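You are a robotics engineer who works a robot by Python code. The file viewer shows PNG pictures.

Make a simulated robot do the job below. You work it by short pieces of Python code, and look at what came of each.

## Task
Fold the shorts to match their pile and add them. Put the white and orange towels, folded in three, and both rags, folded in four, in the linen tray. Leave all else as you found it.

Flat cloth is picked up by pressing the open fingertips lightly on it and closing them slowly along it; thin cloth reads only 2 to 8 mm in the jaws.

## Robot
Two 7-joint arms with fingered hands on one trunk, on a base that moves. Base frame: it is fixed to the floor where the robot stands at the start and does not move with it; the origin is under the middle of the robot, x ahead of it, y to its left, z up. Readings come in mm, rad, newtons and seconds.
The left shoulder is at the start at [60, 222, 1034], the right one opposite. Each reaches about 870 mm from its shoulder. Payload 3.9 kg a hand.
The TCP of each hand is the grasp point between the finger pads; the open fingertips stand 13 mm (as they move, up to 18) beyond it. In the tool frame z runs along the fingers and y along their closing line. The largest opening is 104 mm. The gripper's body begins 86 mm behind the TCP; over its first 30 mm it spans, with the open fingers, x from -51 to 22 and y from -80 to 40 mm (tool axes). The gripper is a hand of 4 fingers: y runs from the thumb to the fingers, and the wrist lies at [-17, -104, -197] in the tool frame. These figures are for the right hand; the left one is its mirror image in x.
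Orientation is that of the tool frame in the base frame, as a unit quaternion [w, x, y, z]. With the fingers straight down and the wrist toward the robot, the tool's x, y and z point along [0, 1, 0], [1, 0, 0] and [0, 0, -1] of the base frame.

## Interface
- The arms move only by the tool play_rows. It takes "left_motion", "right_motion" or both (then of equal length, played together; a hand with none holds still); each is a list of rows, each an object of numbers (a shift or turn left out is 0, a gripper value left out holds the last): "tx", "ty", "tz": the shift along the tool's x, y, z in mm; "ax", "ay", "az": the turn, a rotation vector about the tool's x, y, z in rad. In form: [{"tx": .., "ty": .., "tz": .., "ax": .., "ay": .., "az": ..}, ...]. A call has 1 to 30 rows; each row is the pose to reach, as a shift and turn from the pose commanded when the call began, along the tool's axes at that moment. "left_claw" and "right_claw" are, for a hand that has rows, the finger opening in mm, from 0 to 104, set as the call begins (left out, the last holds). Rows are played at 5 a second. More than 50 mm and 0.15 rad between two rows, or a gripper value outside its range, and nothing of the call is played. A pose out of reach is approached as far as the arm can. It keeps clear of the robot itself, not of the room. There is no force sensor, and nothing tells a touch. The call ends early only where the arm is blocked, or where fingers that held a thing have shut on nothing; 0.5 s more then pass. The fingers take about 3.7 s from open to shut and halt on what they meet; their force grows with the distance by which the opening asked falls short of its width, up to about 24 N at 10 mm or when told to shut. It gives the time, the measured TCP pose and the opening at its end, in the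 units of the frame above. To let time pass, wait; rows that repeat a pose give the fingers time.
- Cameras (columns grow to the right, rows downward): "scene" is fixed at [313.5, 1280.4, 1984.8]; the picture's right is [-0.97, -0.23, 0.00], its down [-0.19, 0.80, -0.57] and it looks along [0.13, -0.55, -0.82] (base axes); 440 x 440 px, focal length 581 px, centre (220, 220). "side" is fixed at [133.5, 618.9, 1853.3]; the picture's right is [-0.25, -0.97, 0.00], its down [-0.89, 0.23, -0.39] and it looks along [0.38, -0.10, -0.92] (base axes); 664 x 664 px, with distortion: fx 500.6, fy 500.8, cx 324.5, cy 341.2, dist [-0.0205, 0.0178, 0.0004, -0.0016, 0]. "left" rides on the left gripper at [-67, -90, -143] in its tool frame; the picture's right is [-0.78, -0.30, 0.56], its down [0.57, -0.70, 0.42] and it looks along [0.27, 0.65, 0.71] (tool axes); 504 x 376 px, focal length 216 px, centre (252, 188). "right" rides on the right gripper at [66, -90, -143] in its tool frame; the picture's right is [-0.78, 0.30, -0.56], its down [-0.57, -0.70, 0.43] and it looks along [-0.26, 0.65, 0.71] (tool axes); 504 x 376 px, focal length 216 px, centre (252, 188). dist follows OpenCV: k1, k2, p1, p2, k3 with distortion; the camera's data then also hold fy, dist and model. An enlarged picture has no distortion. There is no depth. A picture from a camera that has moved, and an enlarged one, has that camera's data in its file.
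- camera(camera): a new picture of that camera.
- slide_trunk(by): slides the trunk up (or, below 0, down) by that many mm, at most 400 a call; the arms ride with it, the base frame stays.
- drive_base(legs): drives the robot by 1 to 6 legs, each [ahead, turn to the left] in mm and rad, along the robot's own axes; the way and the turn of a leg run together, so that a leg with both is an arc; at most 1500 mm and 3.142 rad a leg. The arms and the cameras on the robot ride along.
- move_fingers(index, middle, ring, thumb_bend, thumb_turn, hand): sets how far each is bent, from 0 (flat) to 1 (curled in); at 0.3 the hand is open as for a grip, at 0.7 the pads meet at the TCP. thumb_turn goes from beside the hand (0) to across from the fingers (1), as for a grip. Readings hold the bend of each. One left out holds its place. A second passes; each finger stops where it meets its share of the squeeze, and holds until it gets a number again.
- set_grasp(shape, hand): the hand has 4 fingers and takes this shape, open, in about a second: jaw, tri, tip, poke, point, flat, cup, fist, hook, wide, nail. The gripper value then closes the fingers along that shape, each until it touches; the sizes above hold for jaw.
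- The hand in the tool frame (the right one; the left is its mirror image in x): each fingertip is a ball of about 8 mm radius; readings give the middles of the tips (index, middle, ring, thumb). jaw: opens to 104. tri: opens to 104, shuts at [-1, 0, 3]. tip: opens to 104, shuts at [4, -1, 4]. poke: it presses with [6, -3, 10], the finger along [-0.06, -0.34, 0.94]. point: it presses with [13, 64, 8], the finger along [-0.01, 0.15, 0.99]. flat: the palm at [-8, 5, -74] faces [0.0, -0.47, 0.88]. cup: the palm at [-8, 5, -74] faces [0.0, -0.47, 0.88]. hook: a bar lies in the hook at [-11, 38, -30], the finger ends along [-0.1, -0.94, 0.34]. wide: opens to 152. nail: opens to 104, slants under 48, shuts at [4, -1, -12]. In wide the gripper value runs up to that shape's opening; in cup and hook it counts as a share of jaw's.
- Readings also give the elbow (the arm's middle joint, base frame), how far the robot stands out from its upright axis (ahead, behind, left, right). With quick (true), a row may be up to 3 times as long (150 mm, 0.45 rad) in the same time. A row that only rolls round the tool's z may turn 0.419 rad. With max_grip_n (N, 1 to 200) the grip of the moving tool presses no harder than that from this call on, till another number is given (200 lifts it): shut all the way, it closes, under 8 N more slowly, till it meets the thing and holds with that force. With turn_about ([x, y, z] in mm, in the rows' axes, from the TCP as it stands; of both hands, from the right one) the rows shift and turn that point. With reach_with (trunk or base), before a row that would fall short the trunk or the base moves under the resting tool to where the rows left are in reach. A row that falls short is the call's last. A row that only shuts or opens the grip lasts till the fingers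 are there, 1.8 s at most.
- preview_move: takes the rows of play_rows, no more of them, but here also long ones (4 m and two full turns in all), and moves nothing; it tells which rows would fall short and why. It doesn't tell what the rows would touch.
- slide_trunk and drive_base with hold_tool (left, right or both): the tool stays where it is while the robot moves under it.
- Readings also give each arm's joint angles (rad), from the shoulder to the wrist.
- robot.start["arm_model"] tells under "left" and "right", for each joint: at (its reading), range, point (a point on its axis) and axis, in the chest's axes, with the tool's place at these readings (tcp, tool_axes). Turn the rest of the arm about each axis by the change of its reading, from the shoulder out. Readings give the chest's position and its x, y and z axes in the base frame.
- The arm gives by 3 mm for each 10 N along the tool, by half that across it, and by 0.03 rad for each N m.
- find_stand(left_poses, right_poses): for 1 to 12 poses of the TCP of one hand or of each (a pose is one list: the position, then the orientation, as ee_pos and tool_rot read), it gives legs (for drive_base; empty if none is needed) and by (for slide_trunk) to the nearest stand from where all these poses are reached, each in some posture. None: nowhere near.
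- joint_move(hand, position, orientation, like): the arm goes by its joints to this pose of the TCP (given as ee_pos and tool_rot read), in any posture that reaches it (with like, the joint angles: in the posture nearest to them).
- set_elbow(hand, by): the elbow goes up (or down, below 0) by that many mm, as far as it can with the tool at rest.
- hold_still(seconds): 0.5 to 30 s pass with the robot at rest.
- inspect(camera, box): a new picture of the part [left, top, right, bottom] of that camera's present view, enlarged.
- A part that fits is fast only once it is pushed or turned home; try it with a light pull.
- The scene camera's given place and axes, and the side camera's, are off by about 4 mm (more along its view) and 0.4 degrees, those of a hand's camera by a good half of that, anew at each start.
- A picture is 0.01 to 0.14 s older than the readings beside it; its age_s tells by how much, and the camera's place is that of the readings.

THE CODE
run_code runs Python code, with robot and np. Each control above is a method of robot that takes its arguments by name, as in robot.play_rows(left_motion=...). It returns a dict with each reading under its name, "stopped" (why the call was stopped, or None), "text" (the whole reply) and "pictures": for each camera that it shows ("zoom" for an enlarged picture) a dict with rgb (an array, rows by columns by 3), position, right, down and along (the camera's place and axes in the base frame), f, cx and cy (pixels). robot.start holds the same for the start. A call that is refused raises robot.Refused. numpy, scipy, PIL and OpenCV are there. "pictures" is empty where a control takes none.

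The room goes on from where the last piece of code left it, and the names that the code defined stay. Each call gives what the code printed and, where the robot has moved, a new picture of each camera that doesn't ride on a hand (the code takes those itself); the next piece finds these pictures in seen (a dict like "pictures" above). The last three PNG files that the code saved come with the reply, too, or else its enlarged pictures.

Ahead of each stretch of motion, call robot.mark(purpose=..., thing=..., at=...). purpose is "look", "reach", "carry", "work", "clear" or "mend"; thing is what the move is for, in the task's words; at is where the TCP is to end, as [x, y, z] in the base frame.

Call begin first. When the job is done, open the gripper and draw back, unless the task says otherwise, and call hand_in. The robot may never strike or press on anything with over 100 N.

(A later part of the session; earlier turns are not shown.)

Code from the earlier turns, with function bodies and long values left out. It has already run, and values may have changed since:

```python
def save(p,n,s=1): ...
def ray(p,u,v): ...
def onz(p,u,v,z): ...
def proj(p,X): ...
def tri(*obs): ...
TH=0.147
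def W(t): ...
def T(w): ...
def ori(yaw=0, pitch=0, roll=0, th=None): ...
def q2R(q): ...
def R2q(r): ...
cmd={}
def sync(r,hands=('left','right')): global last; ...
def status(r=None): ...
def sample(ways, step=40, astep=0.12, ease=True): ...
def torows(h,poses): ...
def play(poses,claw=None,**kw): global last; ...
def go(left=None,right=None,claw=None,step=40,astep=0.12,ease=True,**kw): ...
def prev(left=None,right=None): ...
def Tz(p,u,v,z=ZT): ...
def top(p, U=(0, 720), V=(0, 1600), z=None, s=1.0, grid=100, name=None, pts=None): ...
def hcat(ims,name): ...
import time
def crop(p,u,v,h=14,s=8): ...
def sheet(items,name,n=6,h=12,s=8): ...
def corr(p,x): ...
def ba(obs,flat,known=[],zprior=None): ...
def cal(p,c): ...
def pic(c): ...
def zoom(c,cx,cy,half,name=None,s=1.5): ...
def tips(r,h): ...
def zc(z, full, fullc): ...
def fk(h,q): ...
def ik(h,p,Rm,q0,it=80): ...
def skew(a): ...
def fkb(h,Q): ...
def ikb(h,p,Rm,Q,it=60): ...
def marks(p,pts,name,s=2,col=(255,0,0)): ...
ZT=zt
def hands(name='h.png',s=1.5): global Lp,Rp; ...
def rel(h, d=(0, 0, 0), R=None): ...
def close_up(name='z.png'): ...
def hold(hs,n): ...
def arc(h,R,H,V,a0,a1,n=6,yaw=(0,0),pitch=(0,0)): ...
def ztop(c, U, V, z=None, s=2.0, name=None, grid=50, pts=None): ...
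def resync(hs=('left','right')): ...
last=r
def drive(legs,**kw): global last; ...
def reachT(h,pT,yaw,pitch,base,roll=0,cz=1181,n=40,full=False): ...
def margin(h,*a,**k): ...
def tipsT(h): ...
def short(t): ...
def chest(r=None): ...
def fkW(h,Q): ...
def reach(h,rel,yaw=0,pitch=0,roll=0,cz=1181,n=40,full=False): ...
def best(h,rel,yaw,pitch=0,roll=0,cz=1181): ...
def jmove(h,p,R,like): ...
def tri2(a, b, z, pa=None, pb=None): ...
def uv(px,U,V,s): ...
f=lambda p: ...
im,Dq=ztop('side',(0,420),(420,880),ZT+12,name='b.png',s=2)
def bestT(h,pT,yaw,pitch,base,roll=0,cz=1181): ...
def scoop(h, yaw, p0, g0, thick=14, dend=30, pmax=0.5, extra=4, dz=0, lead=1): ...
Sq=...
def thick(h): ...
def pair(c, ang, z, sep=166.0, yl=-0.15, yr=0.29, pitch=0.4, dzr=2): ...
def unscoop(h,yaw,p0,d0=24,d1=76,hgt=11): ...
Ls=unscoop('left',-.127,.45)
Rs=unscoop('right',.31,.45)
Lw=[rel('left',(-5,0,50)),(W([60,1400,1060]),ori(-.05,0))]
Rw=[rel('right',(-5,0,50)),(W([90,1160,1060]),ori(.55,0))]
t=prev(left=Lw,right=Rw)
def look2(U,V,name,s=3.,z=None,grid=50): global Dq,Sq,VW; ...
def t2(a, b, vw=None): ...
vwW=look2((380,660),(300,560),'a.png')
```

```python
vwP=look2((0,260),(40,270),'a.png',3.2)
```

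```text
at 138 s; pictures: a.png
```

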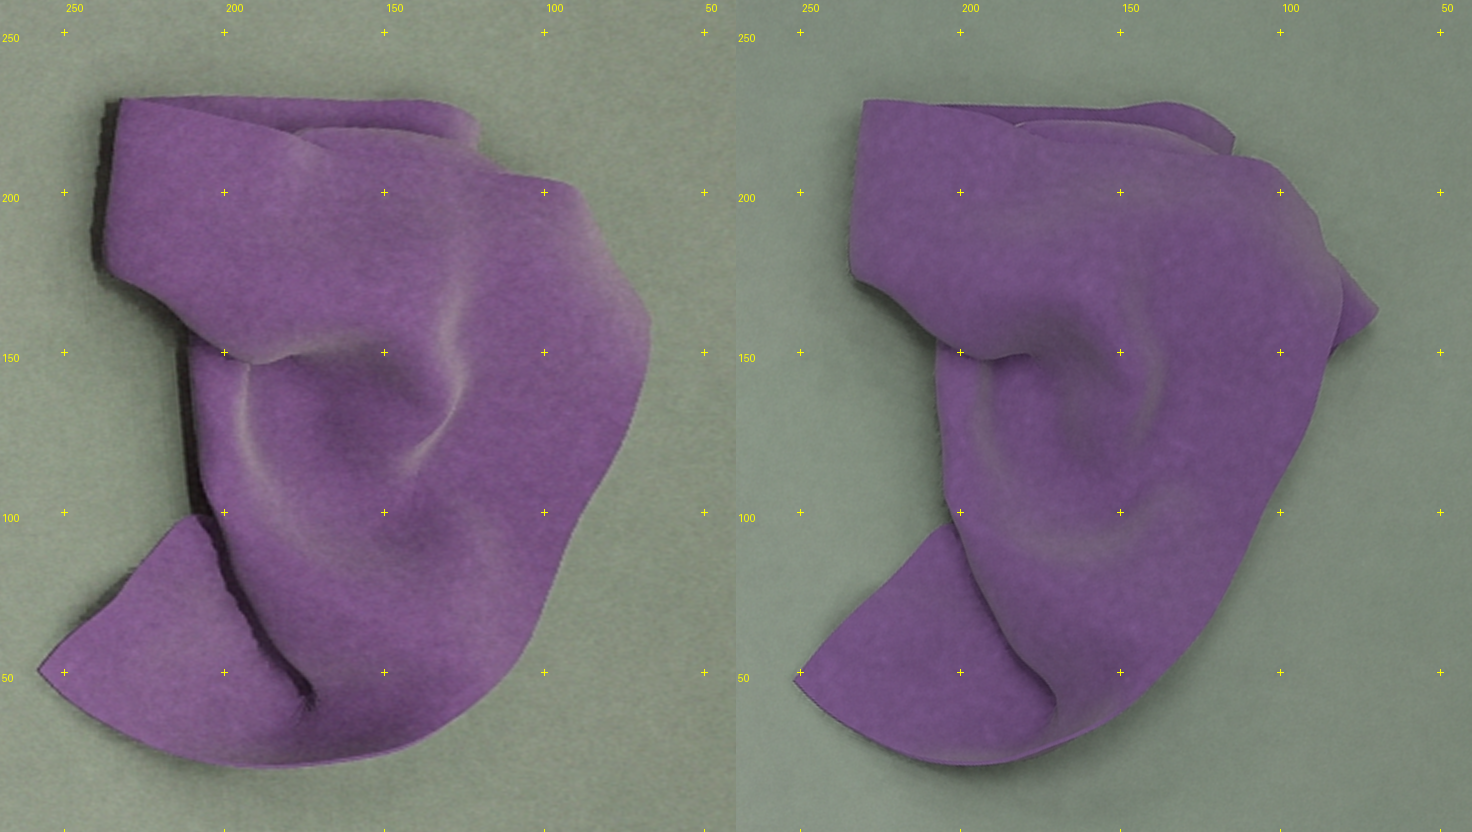

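```python
print('A',t2((54,655),(838,660),vwW),'B',t2((527,84),(1316,89),vwW),'C',t2((712,622),(1443,591),vwW),'kink',t2((312,130),(1092,132),vwW))
for base in([-150,520,0],[-140,480,.1],[-150,560,0],[-150,620,0]):
    base=np.array(base,float);print(base)
    for y in(.2,.45,.7):print(' L',y,bestT('left',[450,520,836],y,0,base))
    print(' R',bestT('right',[612,400,836],-.1,0,base))
```

```text
A (array([442.1, 540.6, 831. ]), 0.3) B (array([634.5, 380.6, 828.6]), 0.1) C (array([444.4, 344.8, 865. ]), 0.4) kink (array([616.7, 455.9, 833.6]), 0.2)
[-150.  520.    0.]
 L 0.2 (array([ 0.72,  0.35, -0.99,  1.6 ,  0.17, -1.51,  1.33]), array([138., 792., 986.]))
 L 0.45 (array([ 0.78,  0.29, -1.02,  1.52,  0.16, -1.65,  1.56]), array([148., 771., 992.]))
 L 0.7 (array([ 0.71,  0.07, -0.85,  1.35, -0.07, -1.77,  1.6 ]), array([128., 717., 971.]))
 R (array([ 0.96,  0.39, -0.87,  0.99,  0.48, -1.04,  0.89]), array([ 186.,  253., 1047.]))
[-1.4e+02  4.8e+02  1.0e-01]
 L 0.2 (array([ 0.72,  0.34, -1.  ,  1.62,  0.17, -1.47,  1.26]), array([118., 776., 983.]))
 L 0.45 (array([ 0.73,  0.24, -0.99,  1.53,  0.1 , -1.62,  1.45]), array([122., 748., 980.]))
 L 0.7 (array([ 0.74,  0.12, -0.94,  1.41,  0.02, -1.75,  1.61]), array([124., 716., 978.]))
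 R (array([ 0.86,  0.48, -0.83,  1.17,  0.41, -1.14,  0.99]), array([ 206.,  214., 1032.]))
[-150.  560.    0.]
 L 0.2 (array([ 0.75,  0.22, -0.99,  1.49,  0.12, -1.52,  1.33]), array([142., 795., 984.]))
 L 0.45 (array([ 0.82,  0.18, -1.04,  1.41,  0.15, -1.65,  1.58]), array([154., 776., 996.]))
 L 0.7 (array([ 0.86,  0.08, -1.01,  1.27,  0.13, -1.77,  1.76]), array([ 155.,  746., 1001.]))
 R (array([ 0.92,  0.45, -0.83,  1.04,  0.5 , -1.03,  0.83]), array([ 179.,  270., 1044.]))
[-150.  620.    0.]
 L 0.2 (array([ 0.9 ,  0.11, -1.1 ,  1.33,  0.21, -1.5 ,  1.45]), array([ 163.,  813., 1010.]))
 L 0.45 (array([ 0.93,  0.01, -1.08,  1.2 ,  0.17, -1.63,  1.63]), array([ 161.,  782., 1013.]))
 L 0.7 (array([ 1.04, -0.04, -1.14,  1.06,  0.31, -1.72,  1.88]), array([ 170.,  759., 1037.]))
 R (array([ 0.88,  0.56, -0.8 ,  1.07,  0.57, -0.99,  0.75]), array([ 169.,  299., 1047.]))
at 138 s; pictures: none, as the robot has not moved
```

```python
def baseT():
    b=last['robot x, y, heading'];p=T([b[0],b[1],0]);return np.array([p[0],p[1],b[2]-TH])
def wrap(a): return (a+np.pi)%(2*np.pi)-np.pi
def legs_to(g,R=0,back=False):
    # turn, straight, then an arc of radius R (or a turn on the spot) into the goal
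    b=baseT();s=-1 if back else 1;best_=None
    for a in np.linspace(-np.pi,np.pi,6284):
        t=wrap(g[2]-a);L=s*R*abs(t)
        d=np.array([np.sin(g[2])-np.sin(a),np.cos(a)-np.cos(g[2])])*(L/t if abs(t)>1e-6 else 0)
        v=np.array(g[:2])-d-b[:2];al=v@[np.cos(a),np.sin(a)];c=abs(v@[-np.sin(a),np.cos(a)])
        if s*al>=0 and(best_ is None or c+abs(t)<best_[0]):best_=(c+abs(t),[[0,wrap(a-b[2])],[al,0],[L,t]])
    return [[round(float(x),1),round(float(y),3)] for x,y in best_[1] if abs(x)>2 or abs(y)>.01]
lg=legs_to([-150,590,0],R=120);print(lg)
robot.mark(purpose='reach',thing='white towel',at=W([455,511,835]).tolist())
r=drive(lg);status()
Lw=[(W([440,530,950]),ori(.25)),(W([455,511,885]),ori(.3))];Rw=[(W([570,390,960]),ori(.8)),(W([607,397,885]),ori(1.0))]
t=prev(left=Lw,right=Rw);print(short(t))
if t.startswith('every'):
    r=go(left=Lw,right=Rw,claw=dict(left=40,right=40));status();resync();hands()
    pts=list(np.r_[tipsT('left'),tipsT('right')])
    hcat([top(Lp,(380,680),(320,590),ZT+5,2.4,50,pts=pts),top(Rp,(380,680),(320,590),ZT+5,2.4,50,pts=pts)],'t.png')
```

```text
[[0.0, -1.723], [429.2, 0.0], [152.7, 1.273]]
left T [ 390.7  673.5 1059.8] err [ 2.2 -3.  -0.2] rot err 0.005 gap 60.7 elb [ 124. 1019. 1148.] q [ 0.97  1.09 -0.74  2.21  1.11 -1.34  0.75]
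right T [ 314.5  444.4 1059.3] err [ 1.2 -2.4 -0.7] rot err 0.003 gap 59.3 elb [  92.  188. 1020.] q [ 0.55  0.76 -0.38  2.5   0.69 -1.94  0.94]
base [-153.  584.] 0.009 chest z 1183.1 t 147.8 stopped None
every row is in reach
left T [455.2 508.3 884.3] err [ 0.6 -2.6 -0.7] rot err 0.011 gap 40.2 elb [ 200.  810. 1077.] q [ 1.14  0.3  -1.26  1.47  0.52 -1.56  1.66]
right T [608.8 393.9 884.6] err [ 2.2 -2.8 -0.4] rot err 0.007 gap 38.9 elb [ 218.  328. 1128.] q [ 1.22  0.41 -0.49  0.46  1.32 -1.18 -0.97]
base [-153.  584.] 0.009 chest z 1182.0 t 151.2 stopped None
at 151 s; pictures: scene, side, h.png, t.png
```

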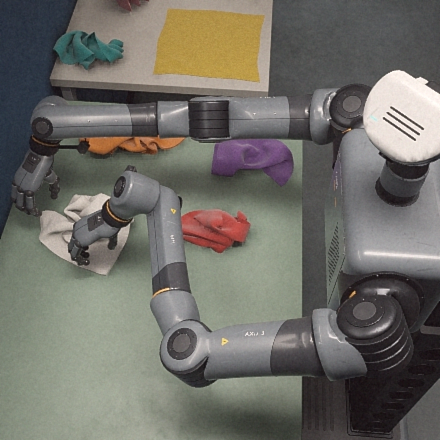

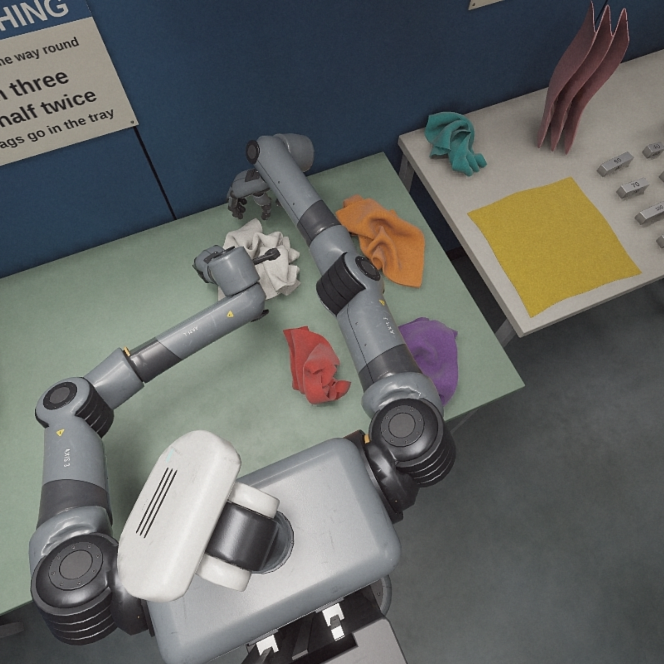

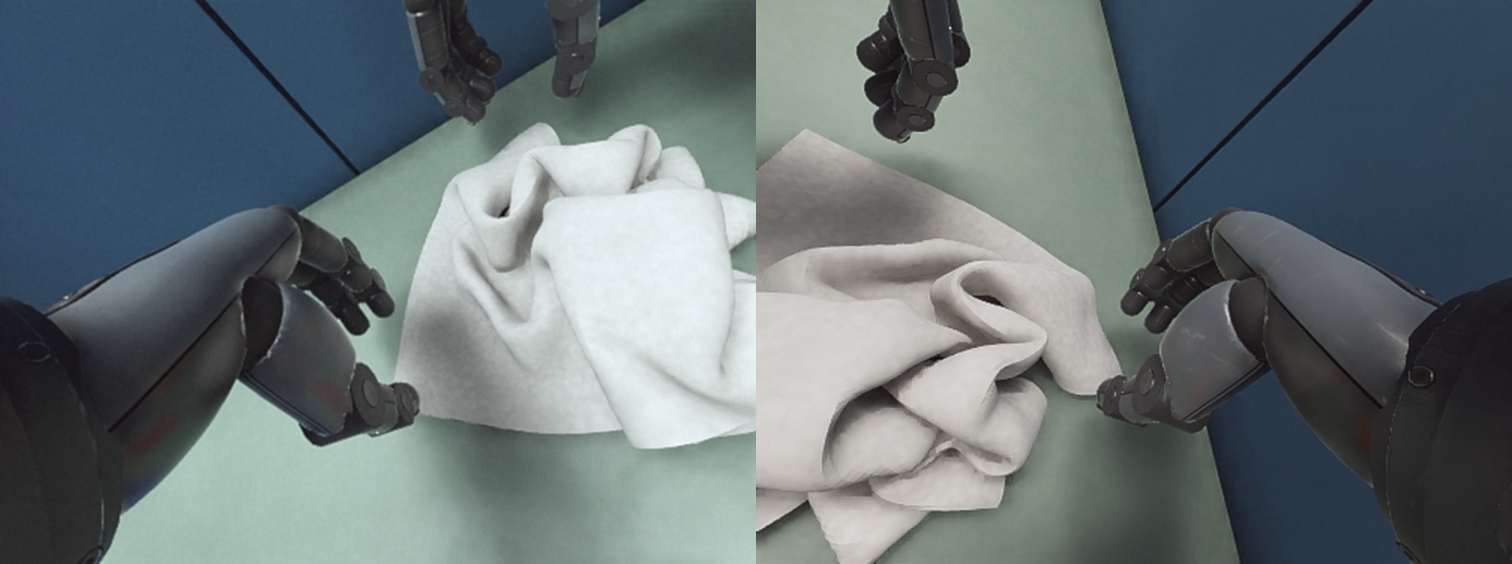

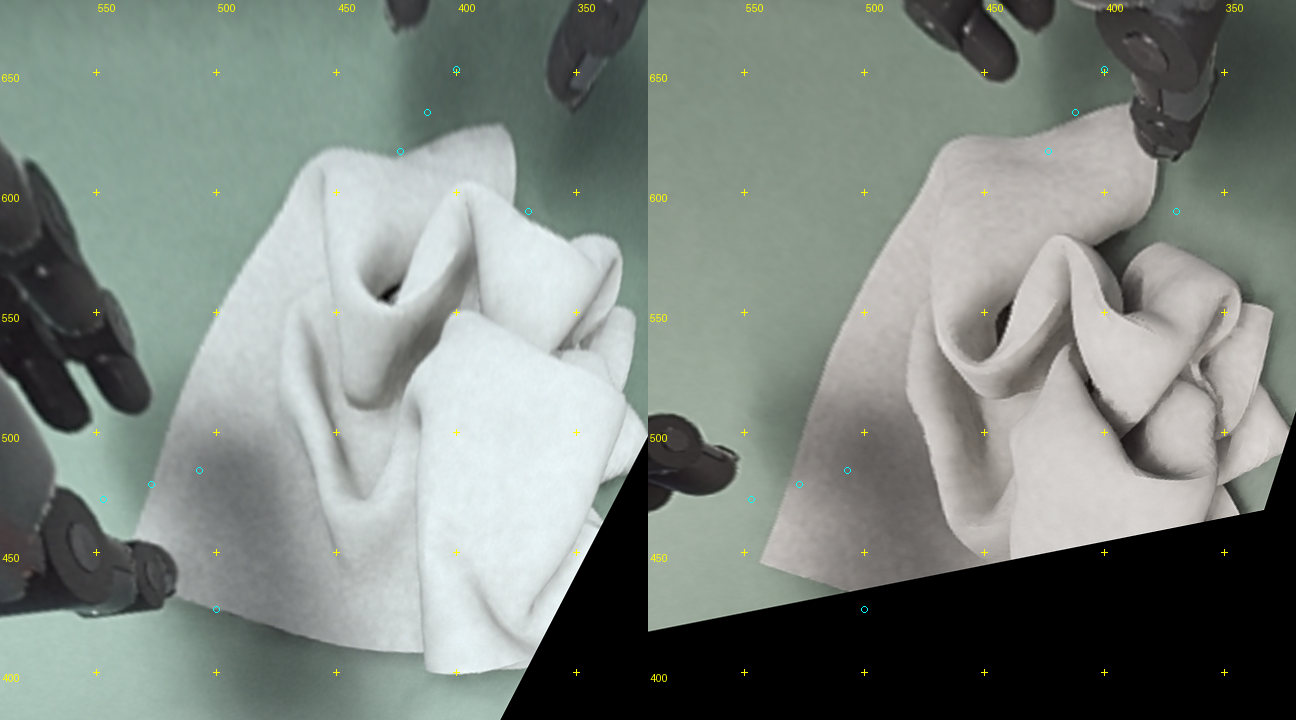

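```python
def press(hs,want=2.2,maxit=2):
    # bring the give of each hand to about `want` mm
    for _ in range(maxit):
        d={h:last[h+'_ee_pos'][2]-cmd[h][0][2] for h in hs}
        need={h:(0 if d[h]>want-1.2 else -(want-max(d[h],0)+(1.5 if d[h]<.4 else 0))) for h in hs}
        if not any(need.values()):break
        play({h:[rel(h,(0,0,need[h]))] for h in hs})
    print('give',{h:round(last[h+'_ee_pos'][2]-cmd[h][0][2],1) for h in hs},'z',{h:last[h+'_ee_pos'][2] for h in hs})
Lw=[(W([457,509,848]),ori(.3)),(W([457,509,832]),ori(.3))];Rw=[(W([605,402,848]),ori(.95)),(W([605,402,833]),ori(.95))]
t=prev(left=Lw,right=Rw);print(short(t))
if t.startswith('every'):
    r=go(left=Lw,right=Rw,step=14);press(['left','right']);close_up('z0.png')
    r=play(hold(['left','right'],9),claw=dict(left=0,right=0));status();print(thick('left'),thick('right'));close_up()
```

```text
every row is in reach
give {'left': np.float64(2.6), 'right': np.float64(3.6)} z {'left': 831.0, 'right': 836.6}
left T [457.9 507.9 832. ] err [ 1.1 -0.9  3.6] rot err 0.007 gap 0.0 elb [ 191.  802. 1059.] q [ 1.09  0.25 -1.34  1.36  0.46 -1.46  1.7 ]
right T [603.  403.1 837.7] err [-2.1  0.8  4.7] rot err 0.006 gap 0.0 elb [ 216.  335. 1121.] q [ 1.22  0.4  -0.81  0.39  1.61 -1.02 -0.98]
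base [-153.  584.] 0.009 chest z 1183.0 t 158.7 stopped None
[-1.3 -2.1] [0.3 2.1]
at 160 s; pictures: scene, side, z0.png, z.png
```

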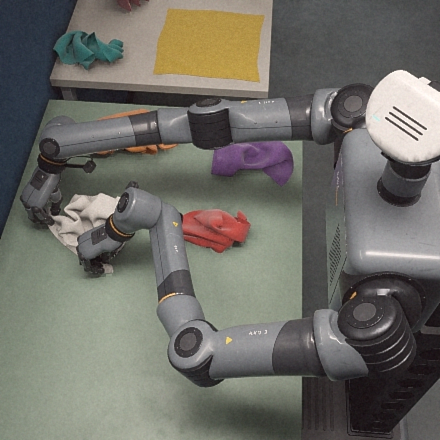

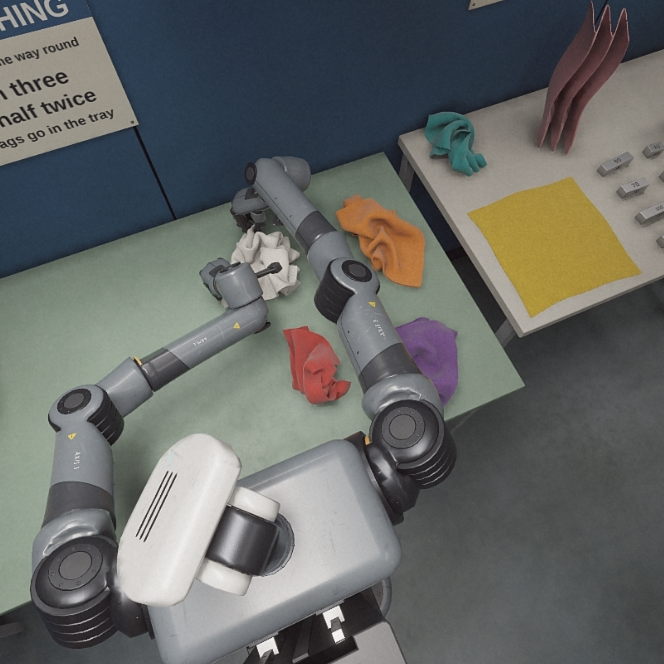

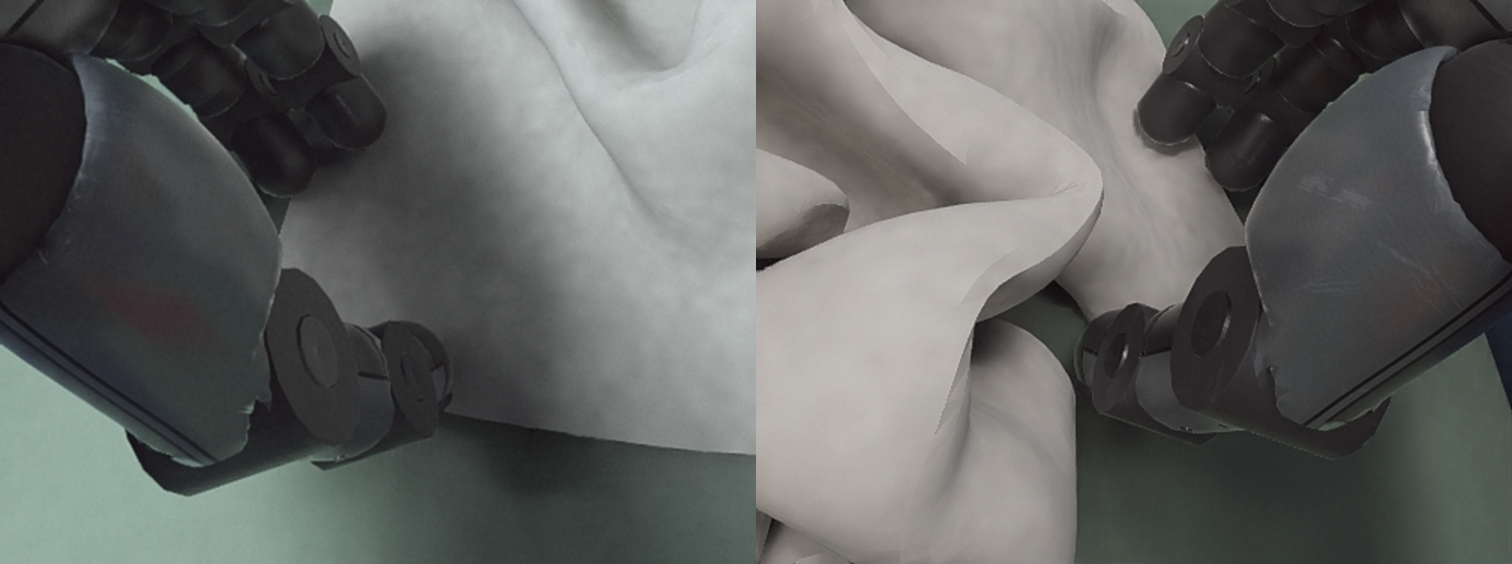

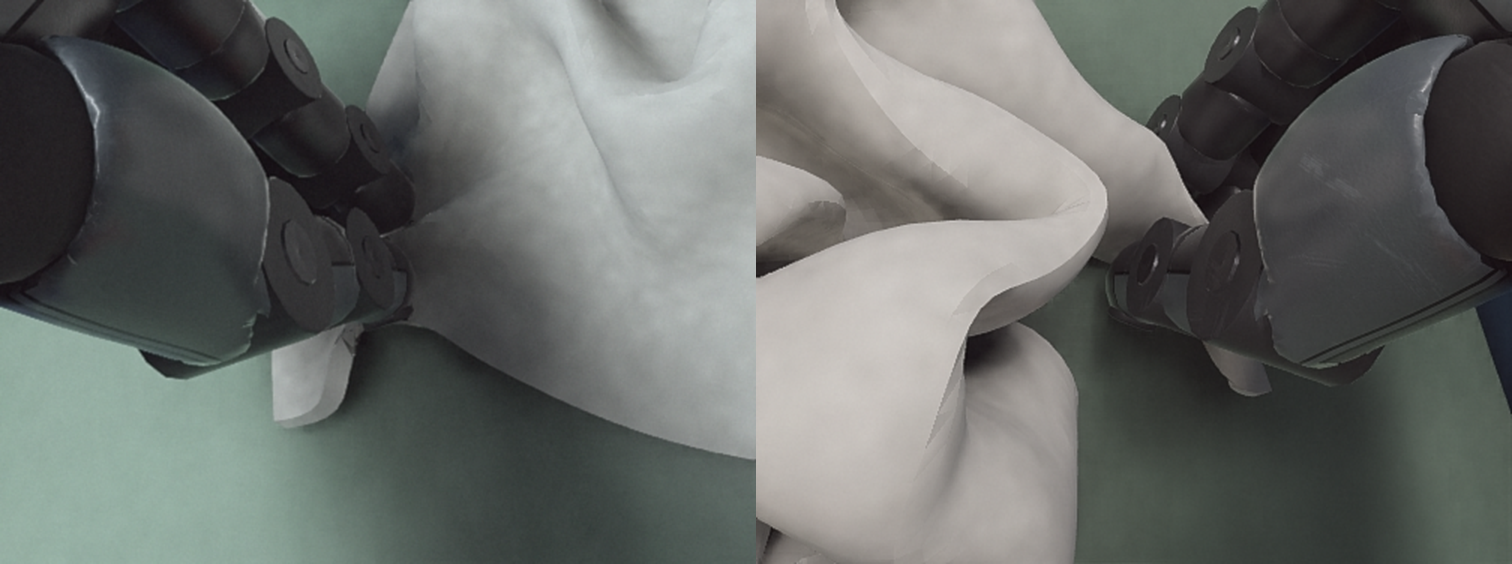

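```python
robot.mark(purpose='work',thing='white towel',at=W([500,600,1330]).tolist())
r=go(left=[rel('left',(0,3,25)),rel('left',(3,15,70))],right=[rel('right',(-3,0,25)),rel('right',(-18,-5,70))],step=16);status();print(thick('left'),thick('right'));close_up();hands()
```

```text
left T [460.8 523.  897.7] err [ 0.9 -0.9 -0.7] rot err 0.004 gap 0.0 elb [ 202.  822. 1082.] q [ 1.14  0.34 -1.24  1.51  0.53 -1.58  1.65]
right T [587.2 397.6 902.4] err [ 0.1  0.6 -0.6] rot err 0.005 gap 0.0 elb [ 192.  252. 1116.] q [ 1.1   0.67 -0.81  0.96  1.53 -1.09 -0.64]
base [-153.  584.] 0.009 chest z 1183.0 t 162.3 stopped None
[-1.3 -2.1] [0.7 1.4]
at 165 s; pictures: scene, side, z.png, h.png
```

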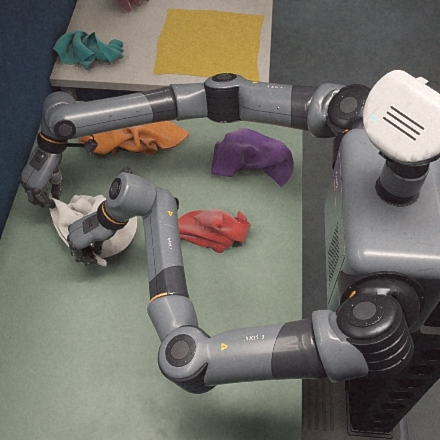

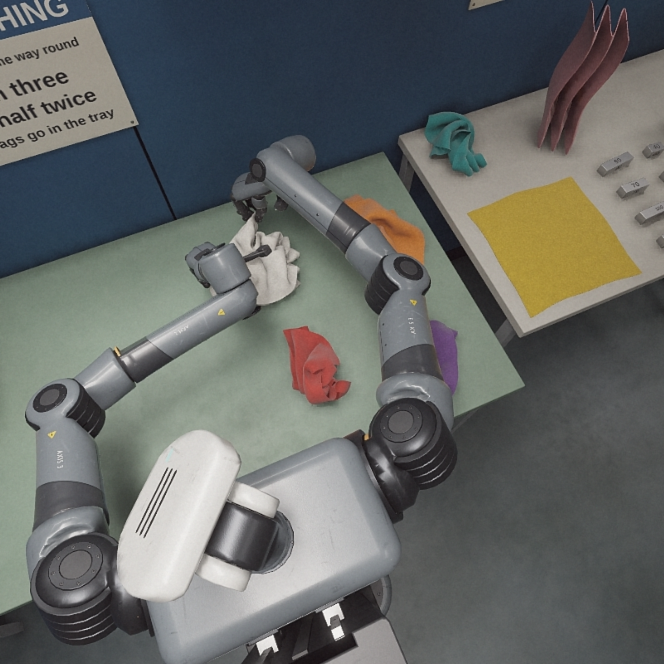

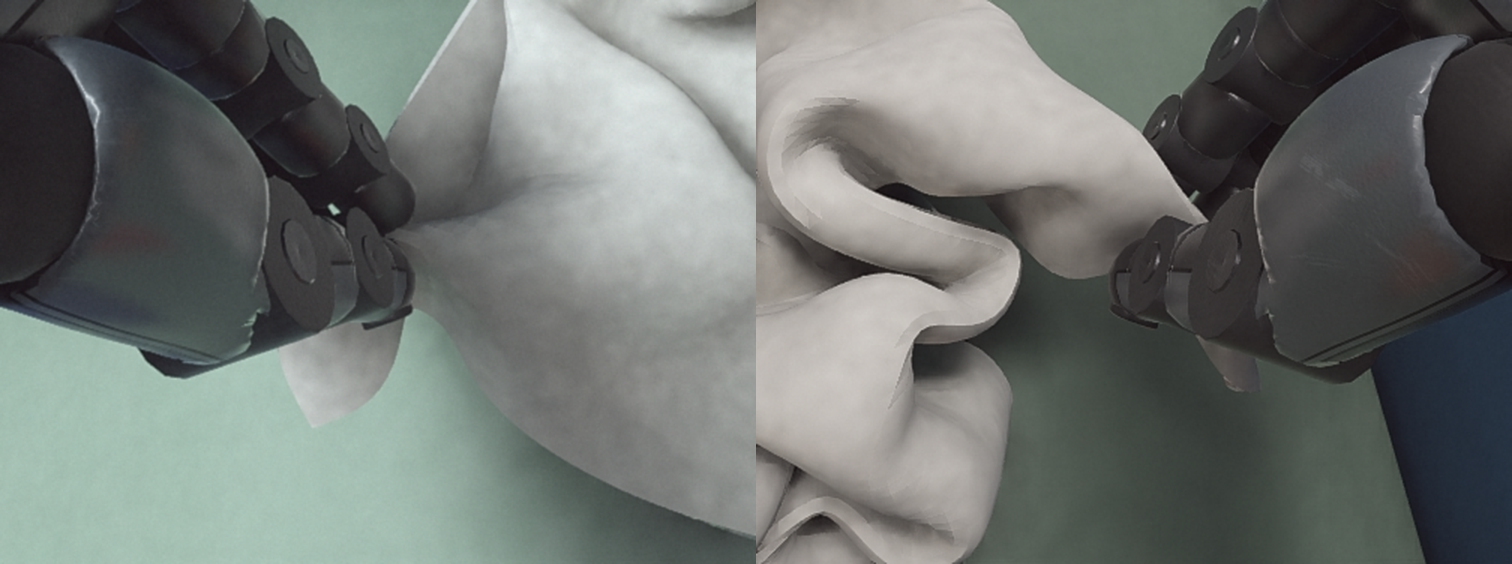

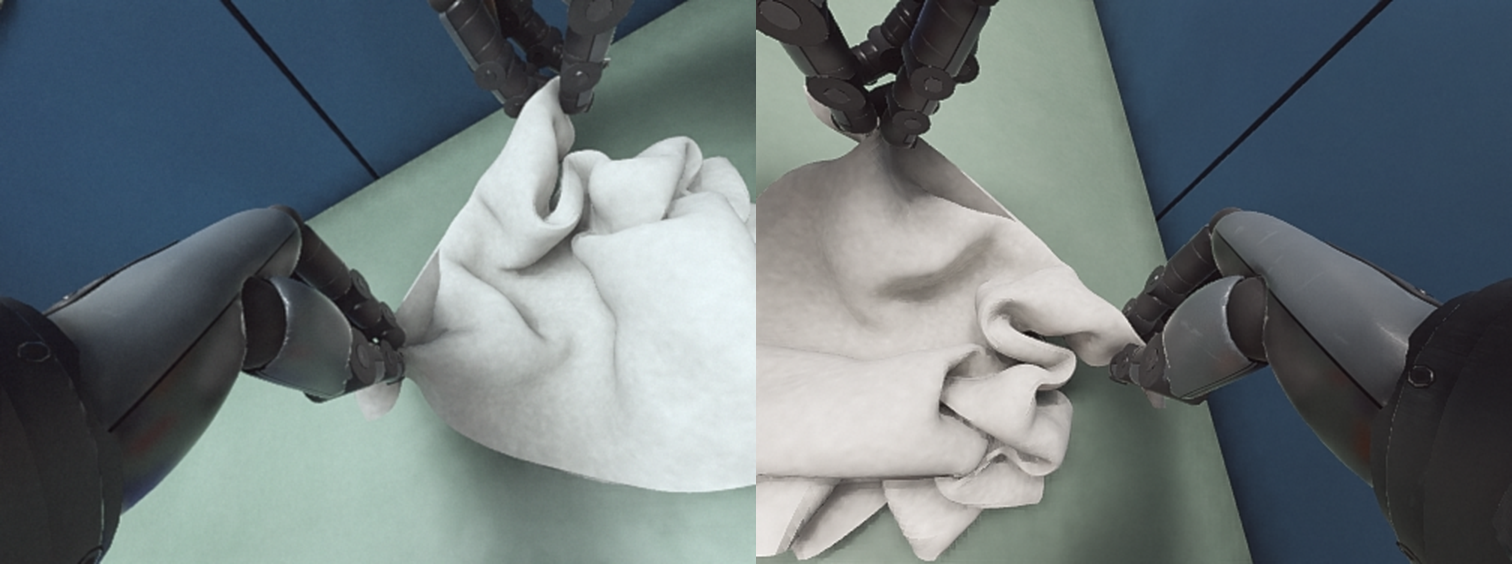

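```python
Lw=[(W([450,600,1050]),ori(-.15,.05)),(W([420,715,1200]),ori(-.6,.15)),(W([400,765,1330]),ori(-.75,.25))]
Rw=[(W([520,420,1050]),ori(.85,.05)),(W([440,505,1200]),ori(.7,.15)),(W([400,545,1330]),ori(.7,.25))]
t=prev(left=Lw,right=Rw);print(short(t))
if t.startswith('every'):
    r=go(left=Lw,right=Rw,step=32);status();print(thick('left'),thick('right'));hands()
    zoom('scene',140,230,130,'a.png',2)
```

```text
every row is in reach
left T [ 398.7  763.4 1330.3] err [-1.  -1.7  0.3] rot err 0.005 gap 0.0 elb [ 117. 1026. 1234.] q [ 1.25  1.22 -0.28  1.84  1.69 -1.5   0.22]
right T [ 400.6  547.  1329.4] err [ 0.3  2.1 -0.6] rot err 0.008 gap 0.0 elb [ 172.  206. 1261.] q [ 1.5   0.99 -0.57  1.87  1.48 -1.45  0.54]
base [-153.  584.] 0.009 chest z 1182.1 t 170.9 stopped None
[-4.2 -6.4] [0.7 1. ]
at 173 s; pictures: scene, side, h.png, a.png
```

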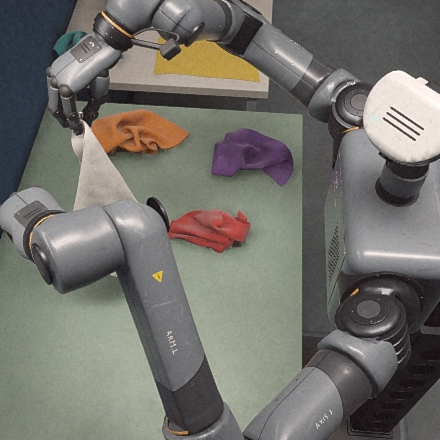

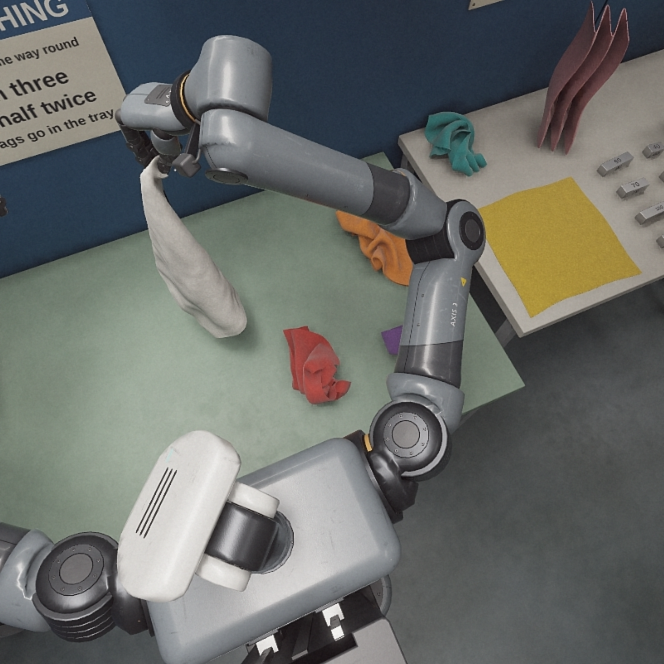

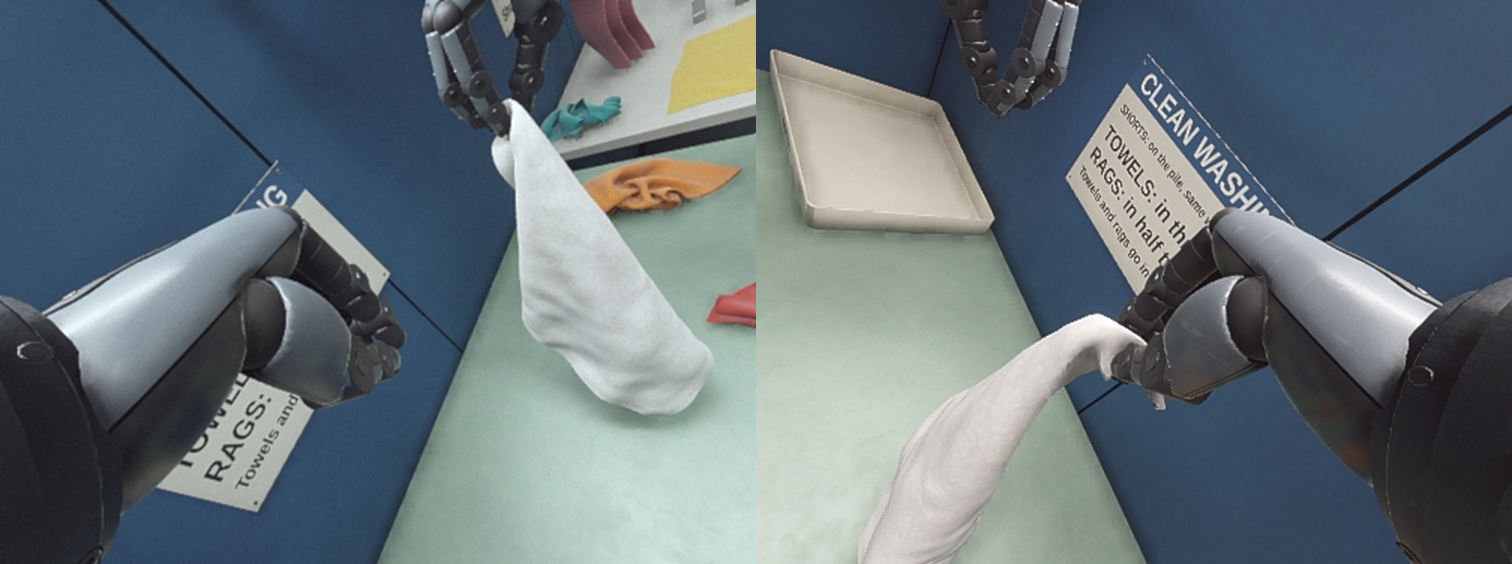

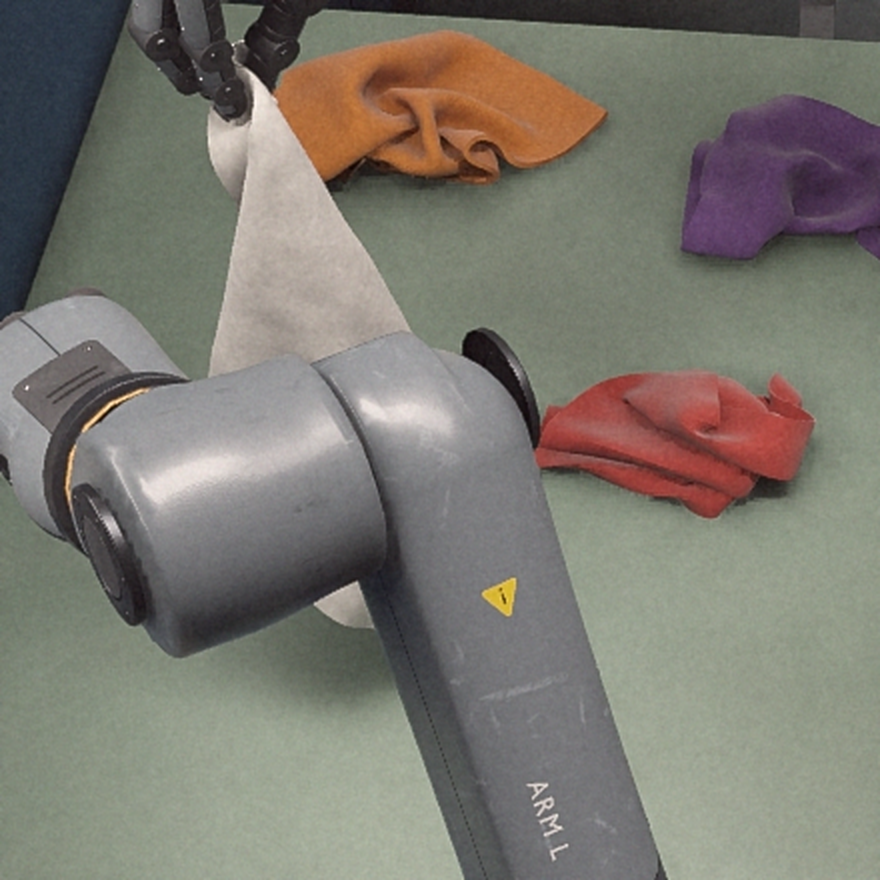

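```python
def thick(h):
    t=np.array(last[h+'_fingertips']);return (np.linalg.norm(t[:2]-t[3],axis=1)-[14.2,14]).round(1)
a=zoom('left',400,170,120,'a.png',2);b=zoom('side',195,250,100,'b.png',1.5);c=zoom('right',160,285,90,'c.png',2)
```

```text
at 177 s; pictures: a.png, b.png, c.png
```

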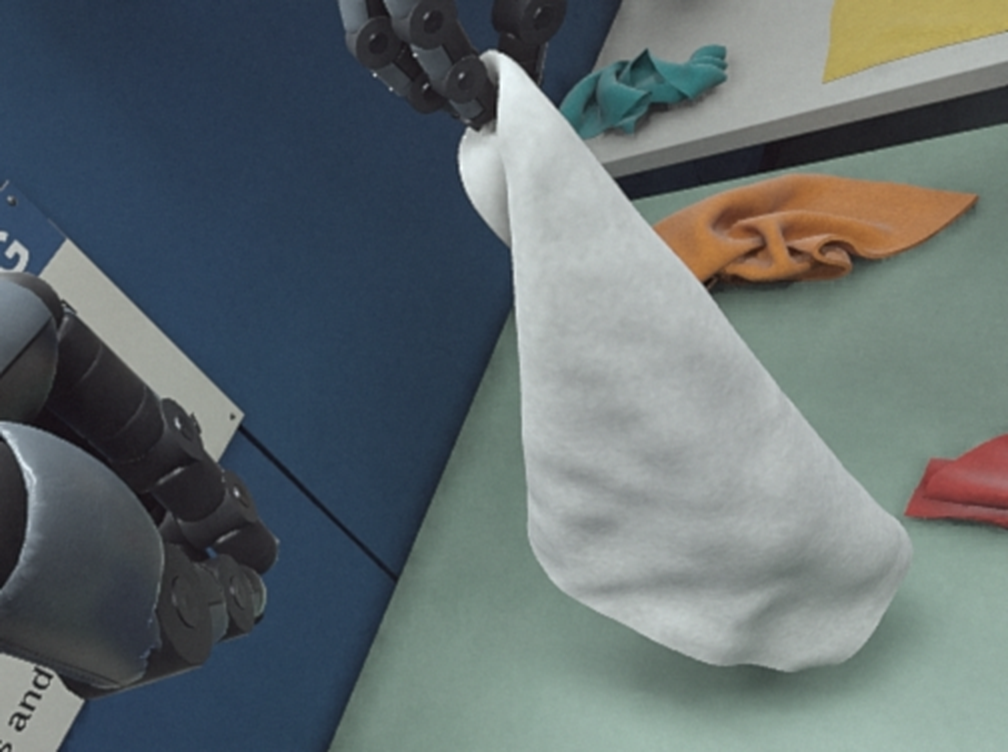

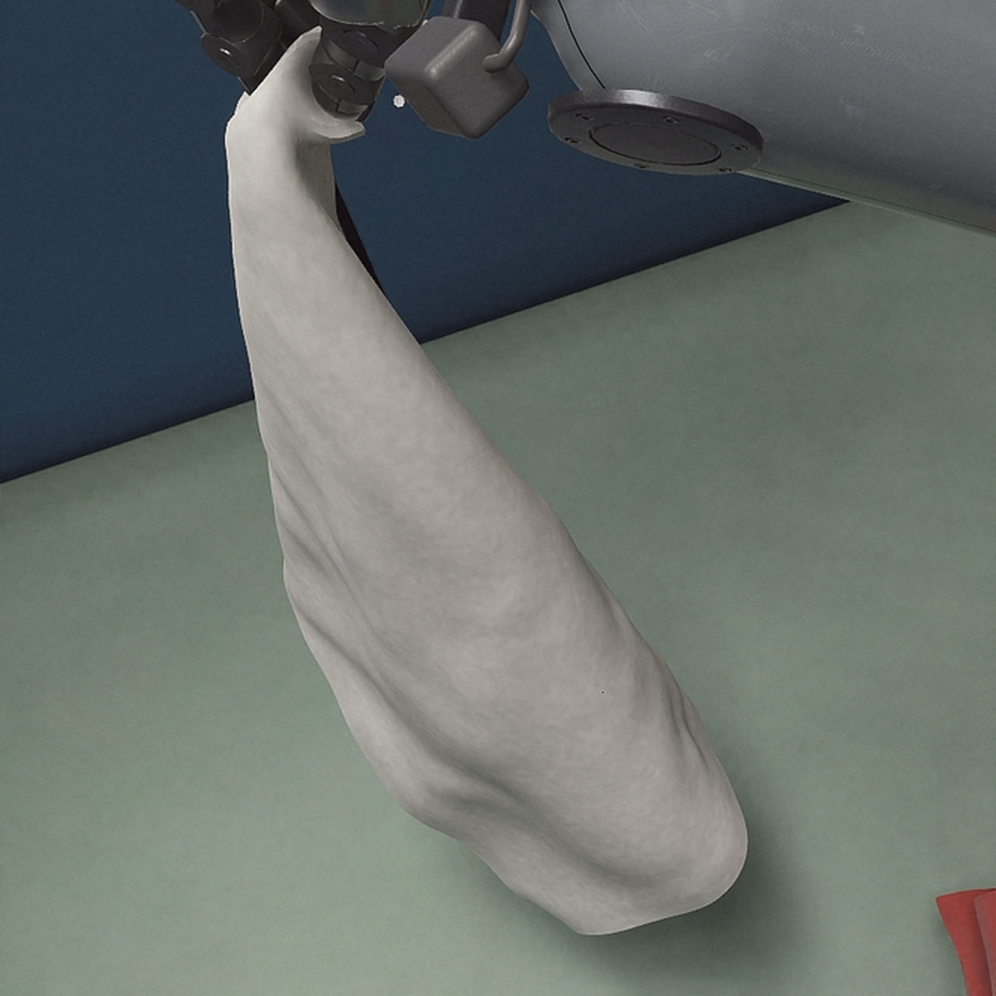

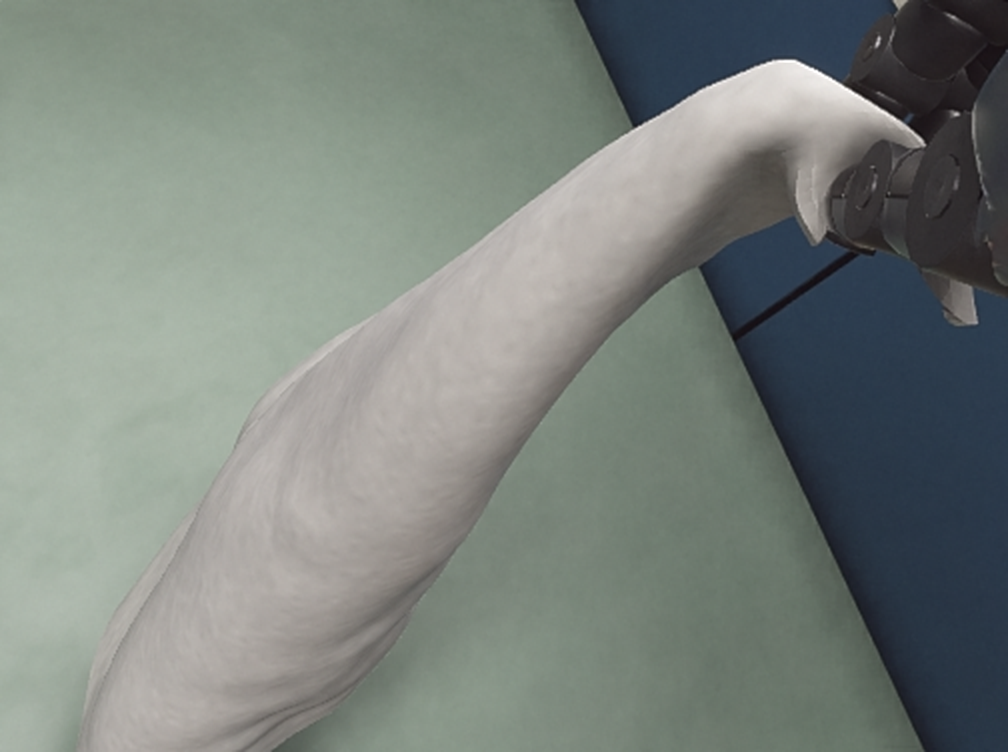

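```python
X_,e=tri((cal(a,'left'),395,334),(cal(b,'side'),595/1.5,933/1.5));print('bottom',T(X_).round(),e)
robot.mark(purpose='mend',thing='white towel',at=W([330,640,1060]).tolist())
Lw=[(W([350,800,1200]),ori(-1.1,.3)),(W([320,790,1090]),ori(-1.4,.35))]
Rw=[(W([350,550,1320]),ori(1.35,.15)),(W([310,550,1310]),ori(2.0,.05))]
t=prev(left=Lw,right=Rw);print(short(t))
if t.startswith('every'):
    r=go(left=Lw,right=Rw,claw=dict(left=70));status();time.sleep(1.5);hands()
    zoom('scene',180,220,120,'a.png',2);zoom('side',200,290,110,'b.png',1.3)
```

```text
bottom [367. 574. 834.] [4.3, 4.3]
every row is in reach
left T [ 319.   788.7 1089.4] err [-0.8 -1.5 -0.6] rot err 0.007 gap 69.7 elb [  14. 1058. 1072.] q [ 0.33  1.08  0.15  2.1   2.02 -1.42 -0.62]
right T [ 311.3  551.7 1309.3] err [ 1.   1.8 -0.7] rot err 0.007 gap 0.0 elb [ 199.  258. 1270.] q [ 1.59  0.8  -0.5   1.5   2.24 -1.85 -0.56]
base [-153.  584.] 0.009 chest z 1183.1 t 180.1 stopped None
at 184 s; pictures: scene, side, h.png, a.png, b.png
```

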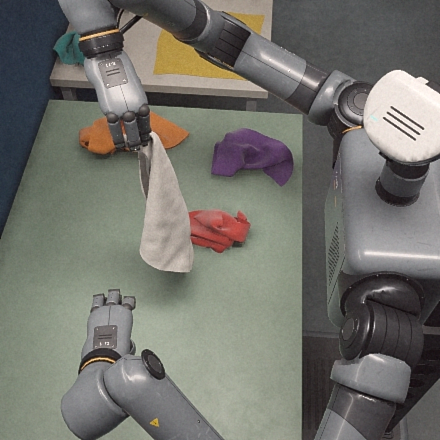

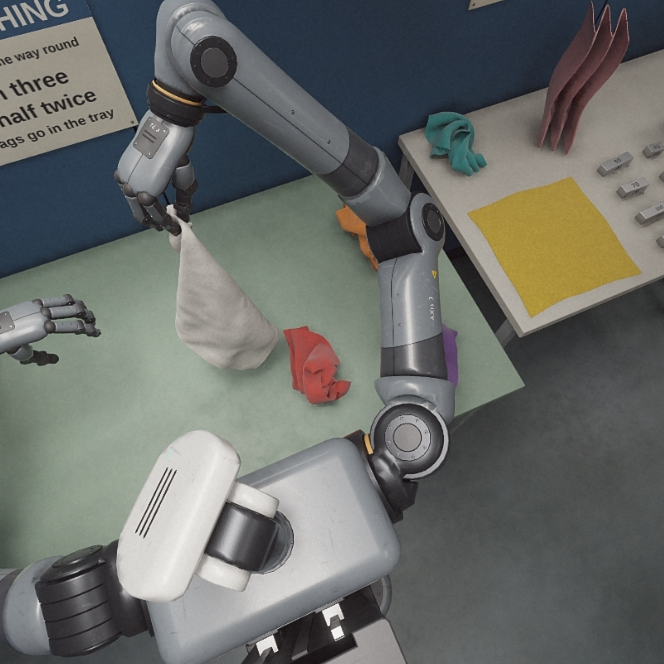

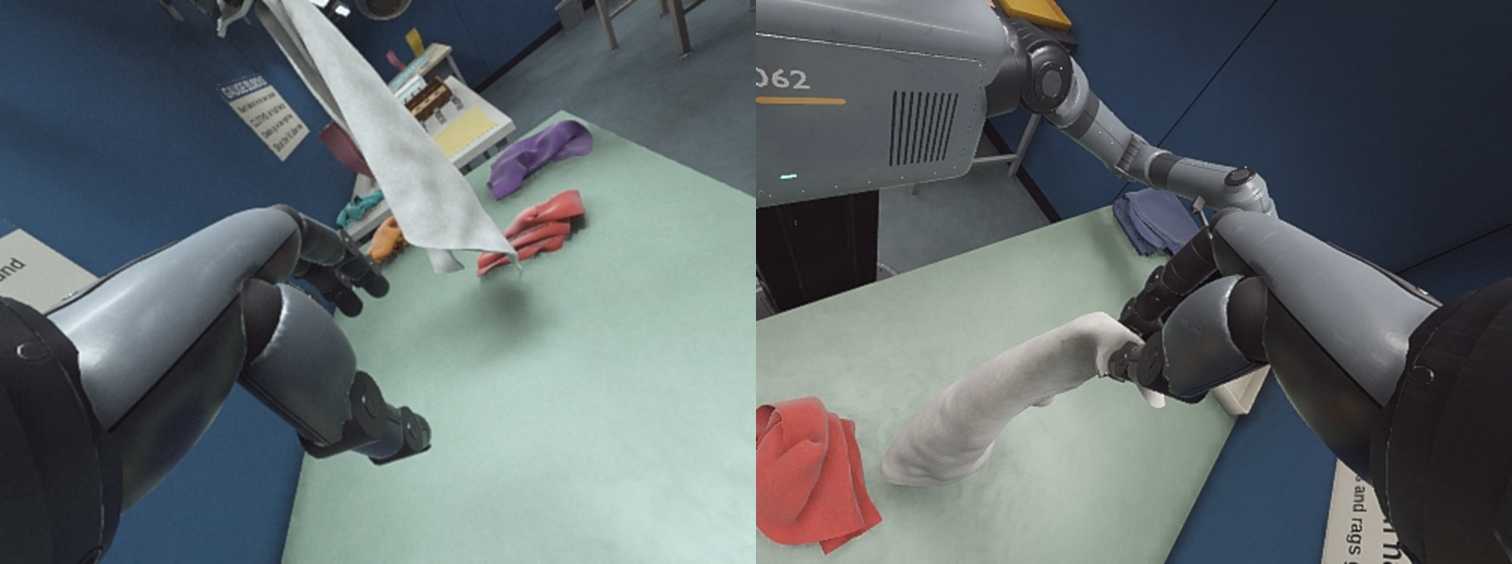

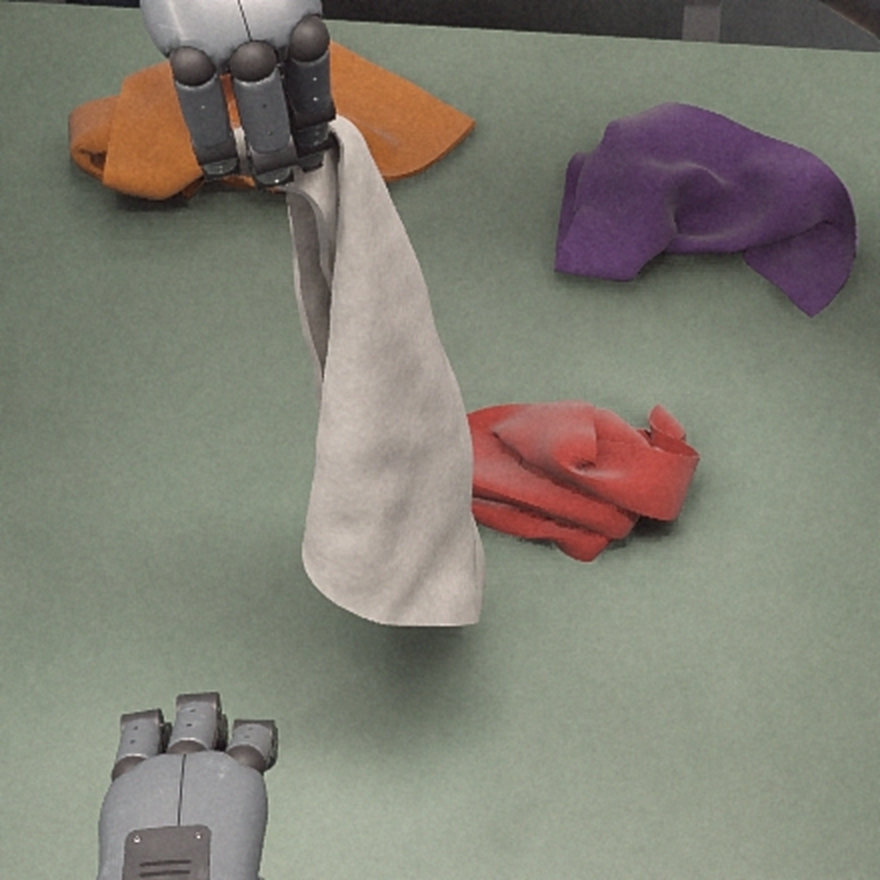

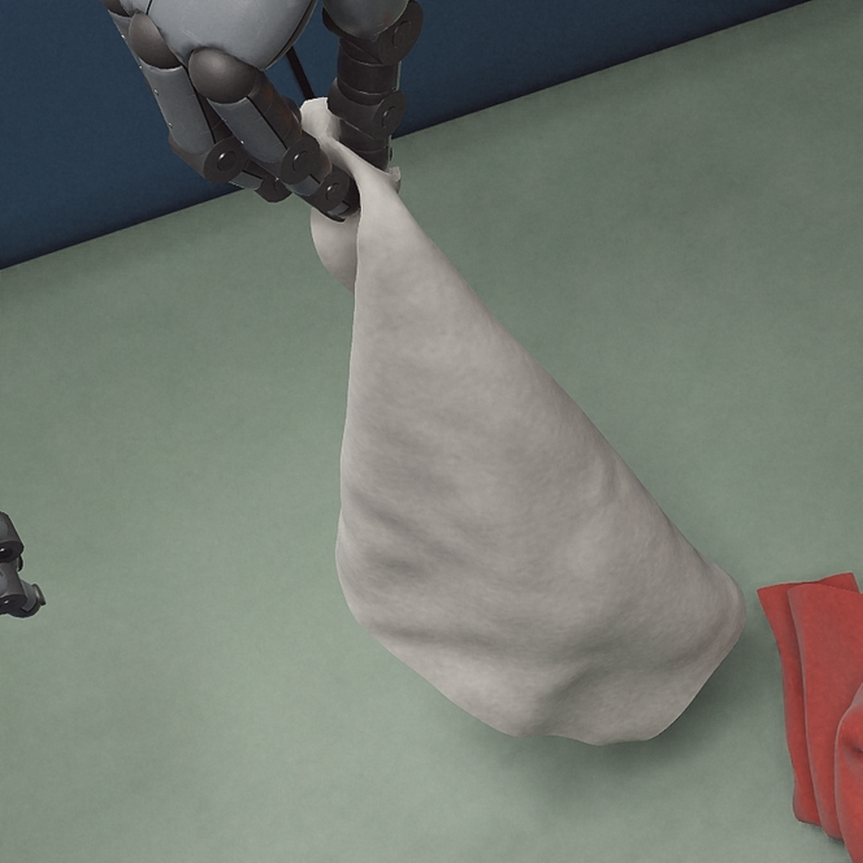

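```python
za=cal(zoom('left',290,125,75,'a.png',2),'left');zs=cal(zoom('scene',170,215,65,'b.png',2),'scene');zd=cal(zoom('side',225,310,70,'c.png',1.3),'side')
```

```text
at 185 s; pictures: a.png, b.png, c.png
```

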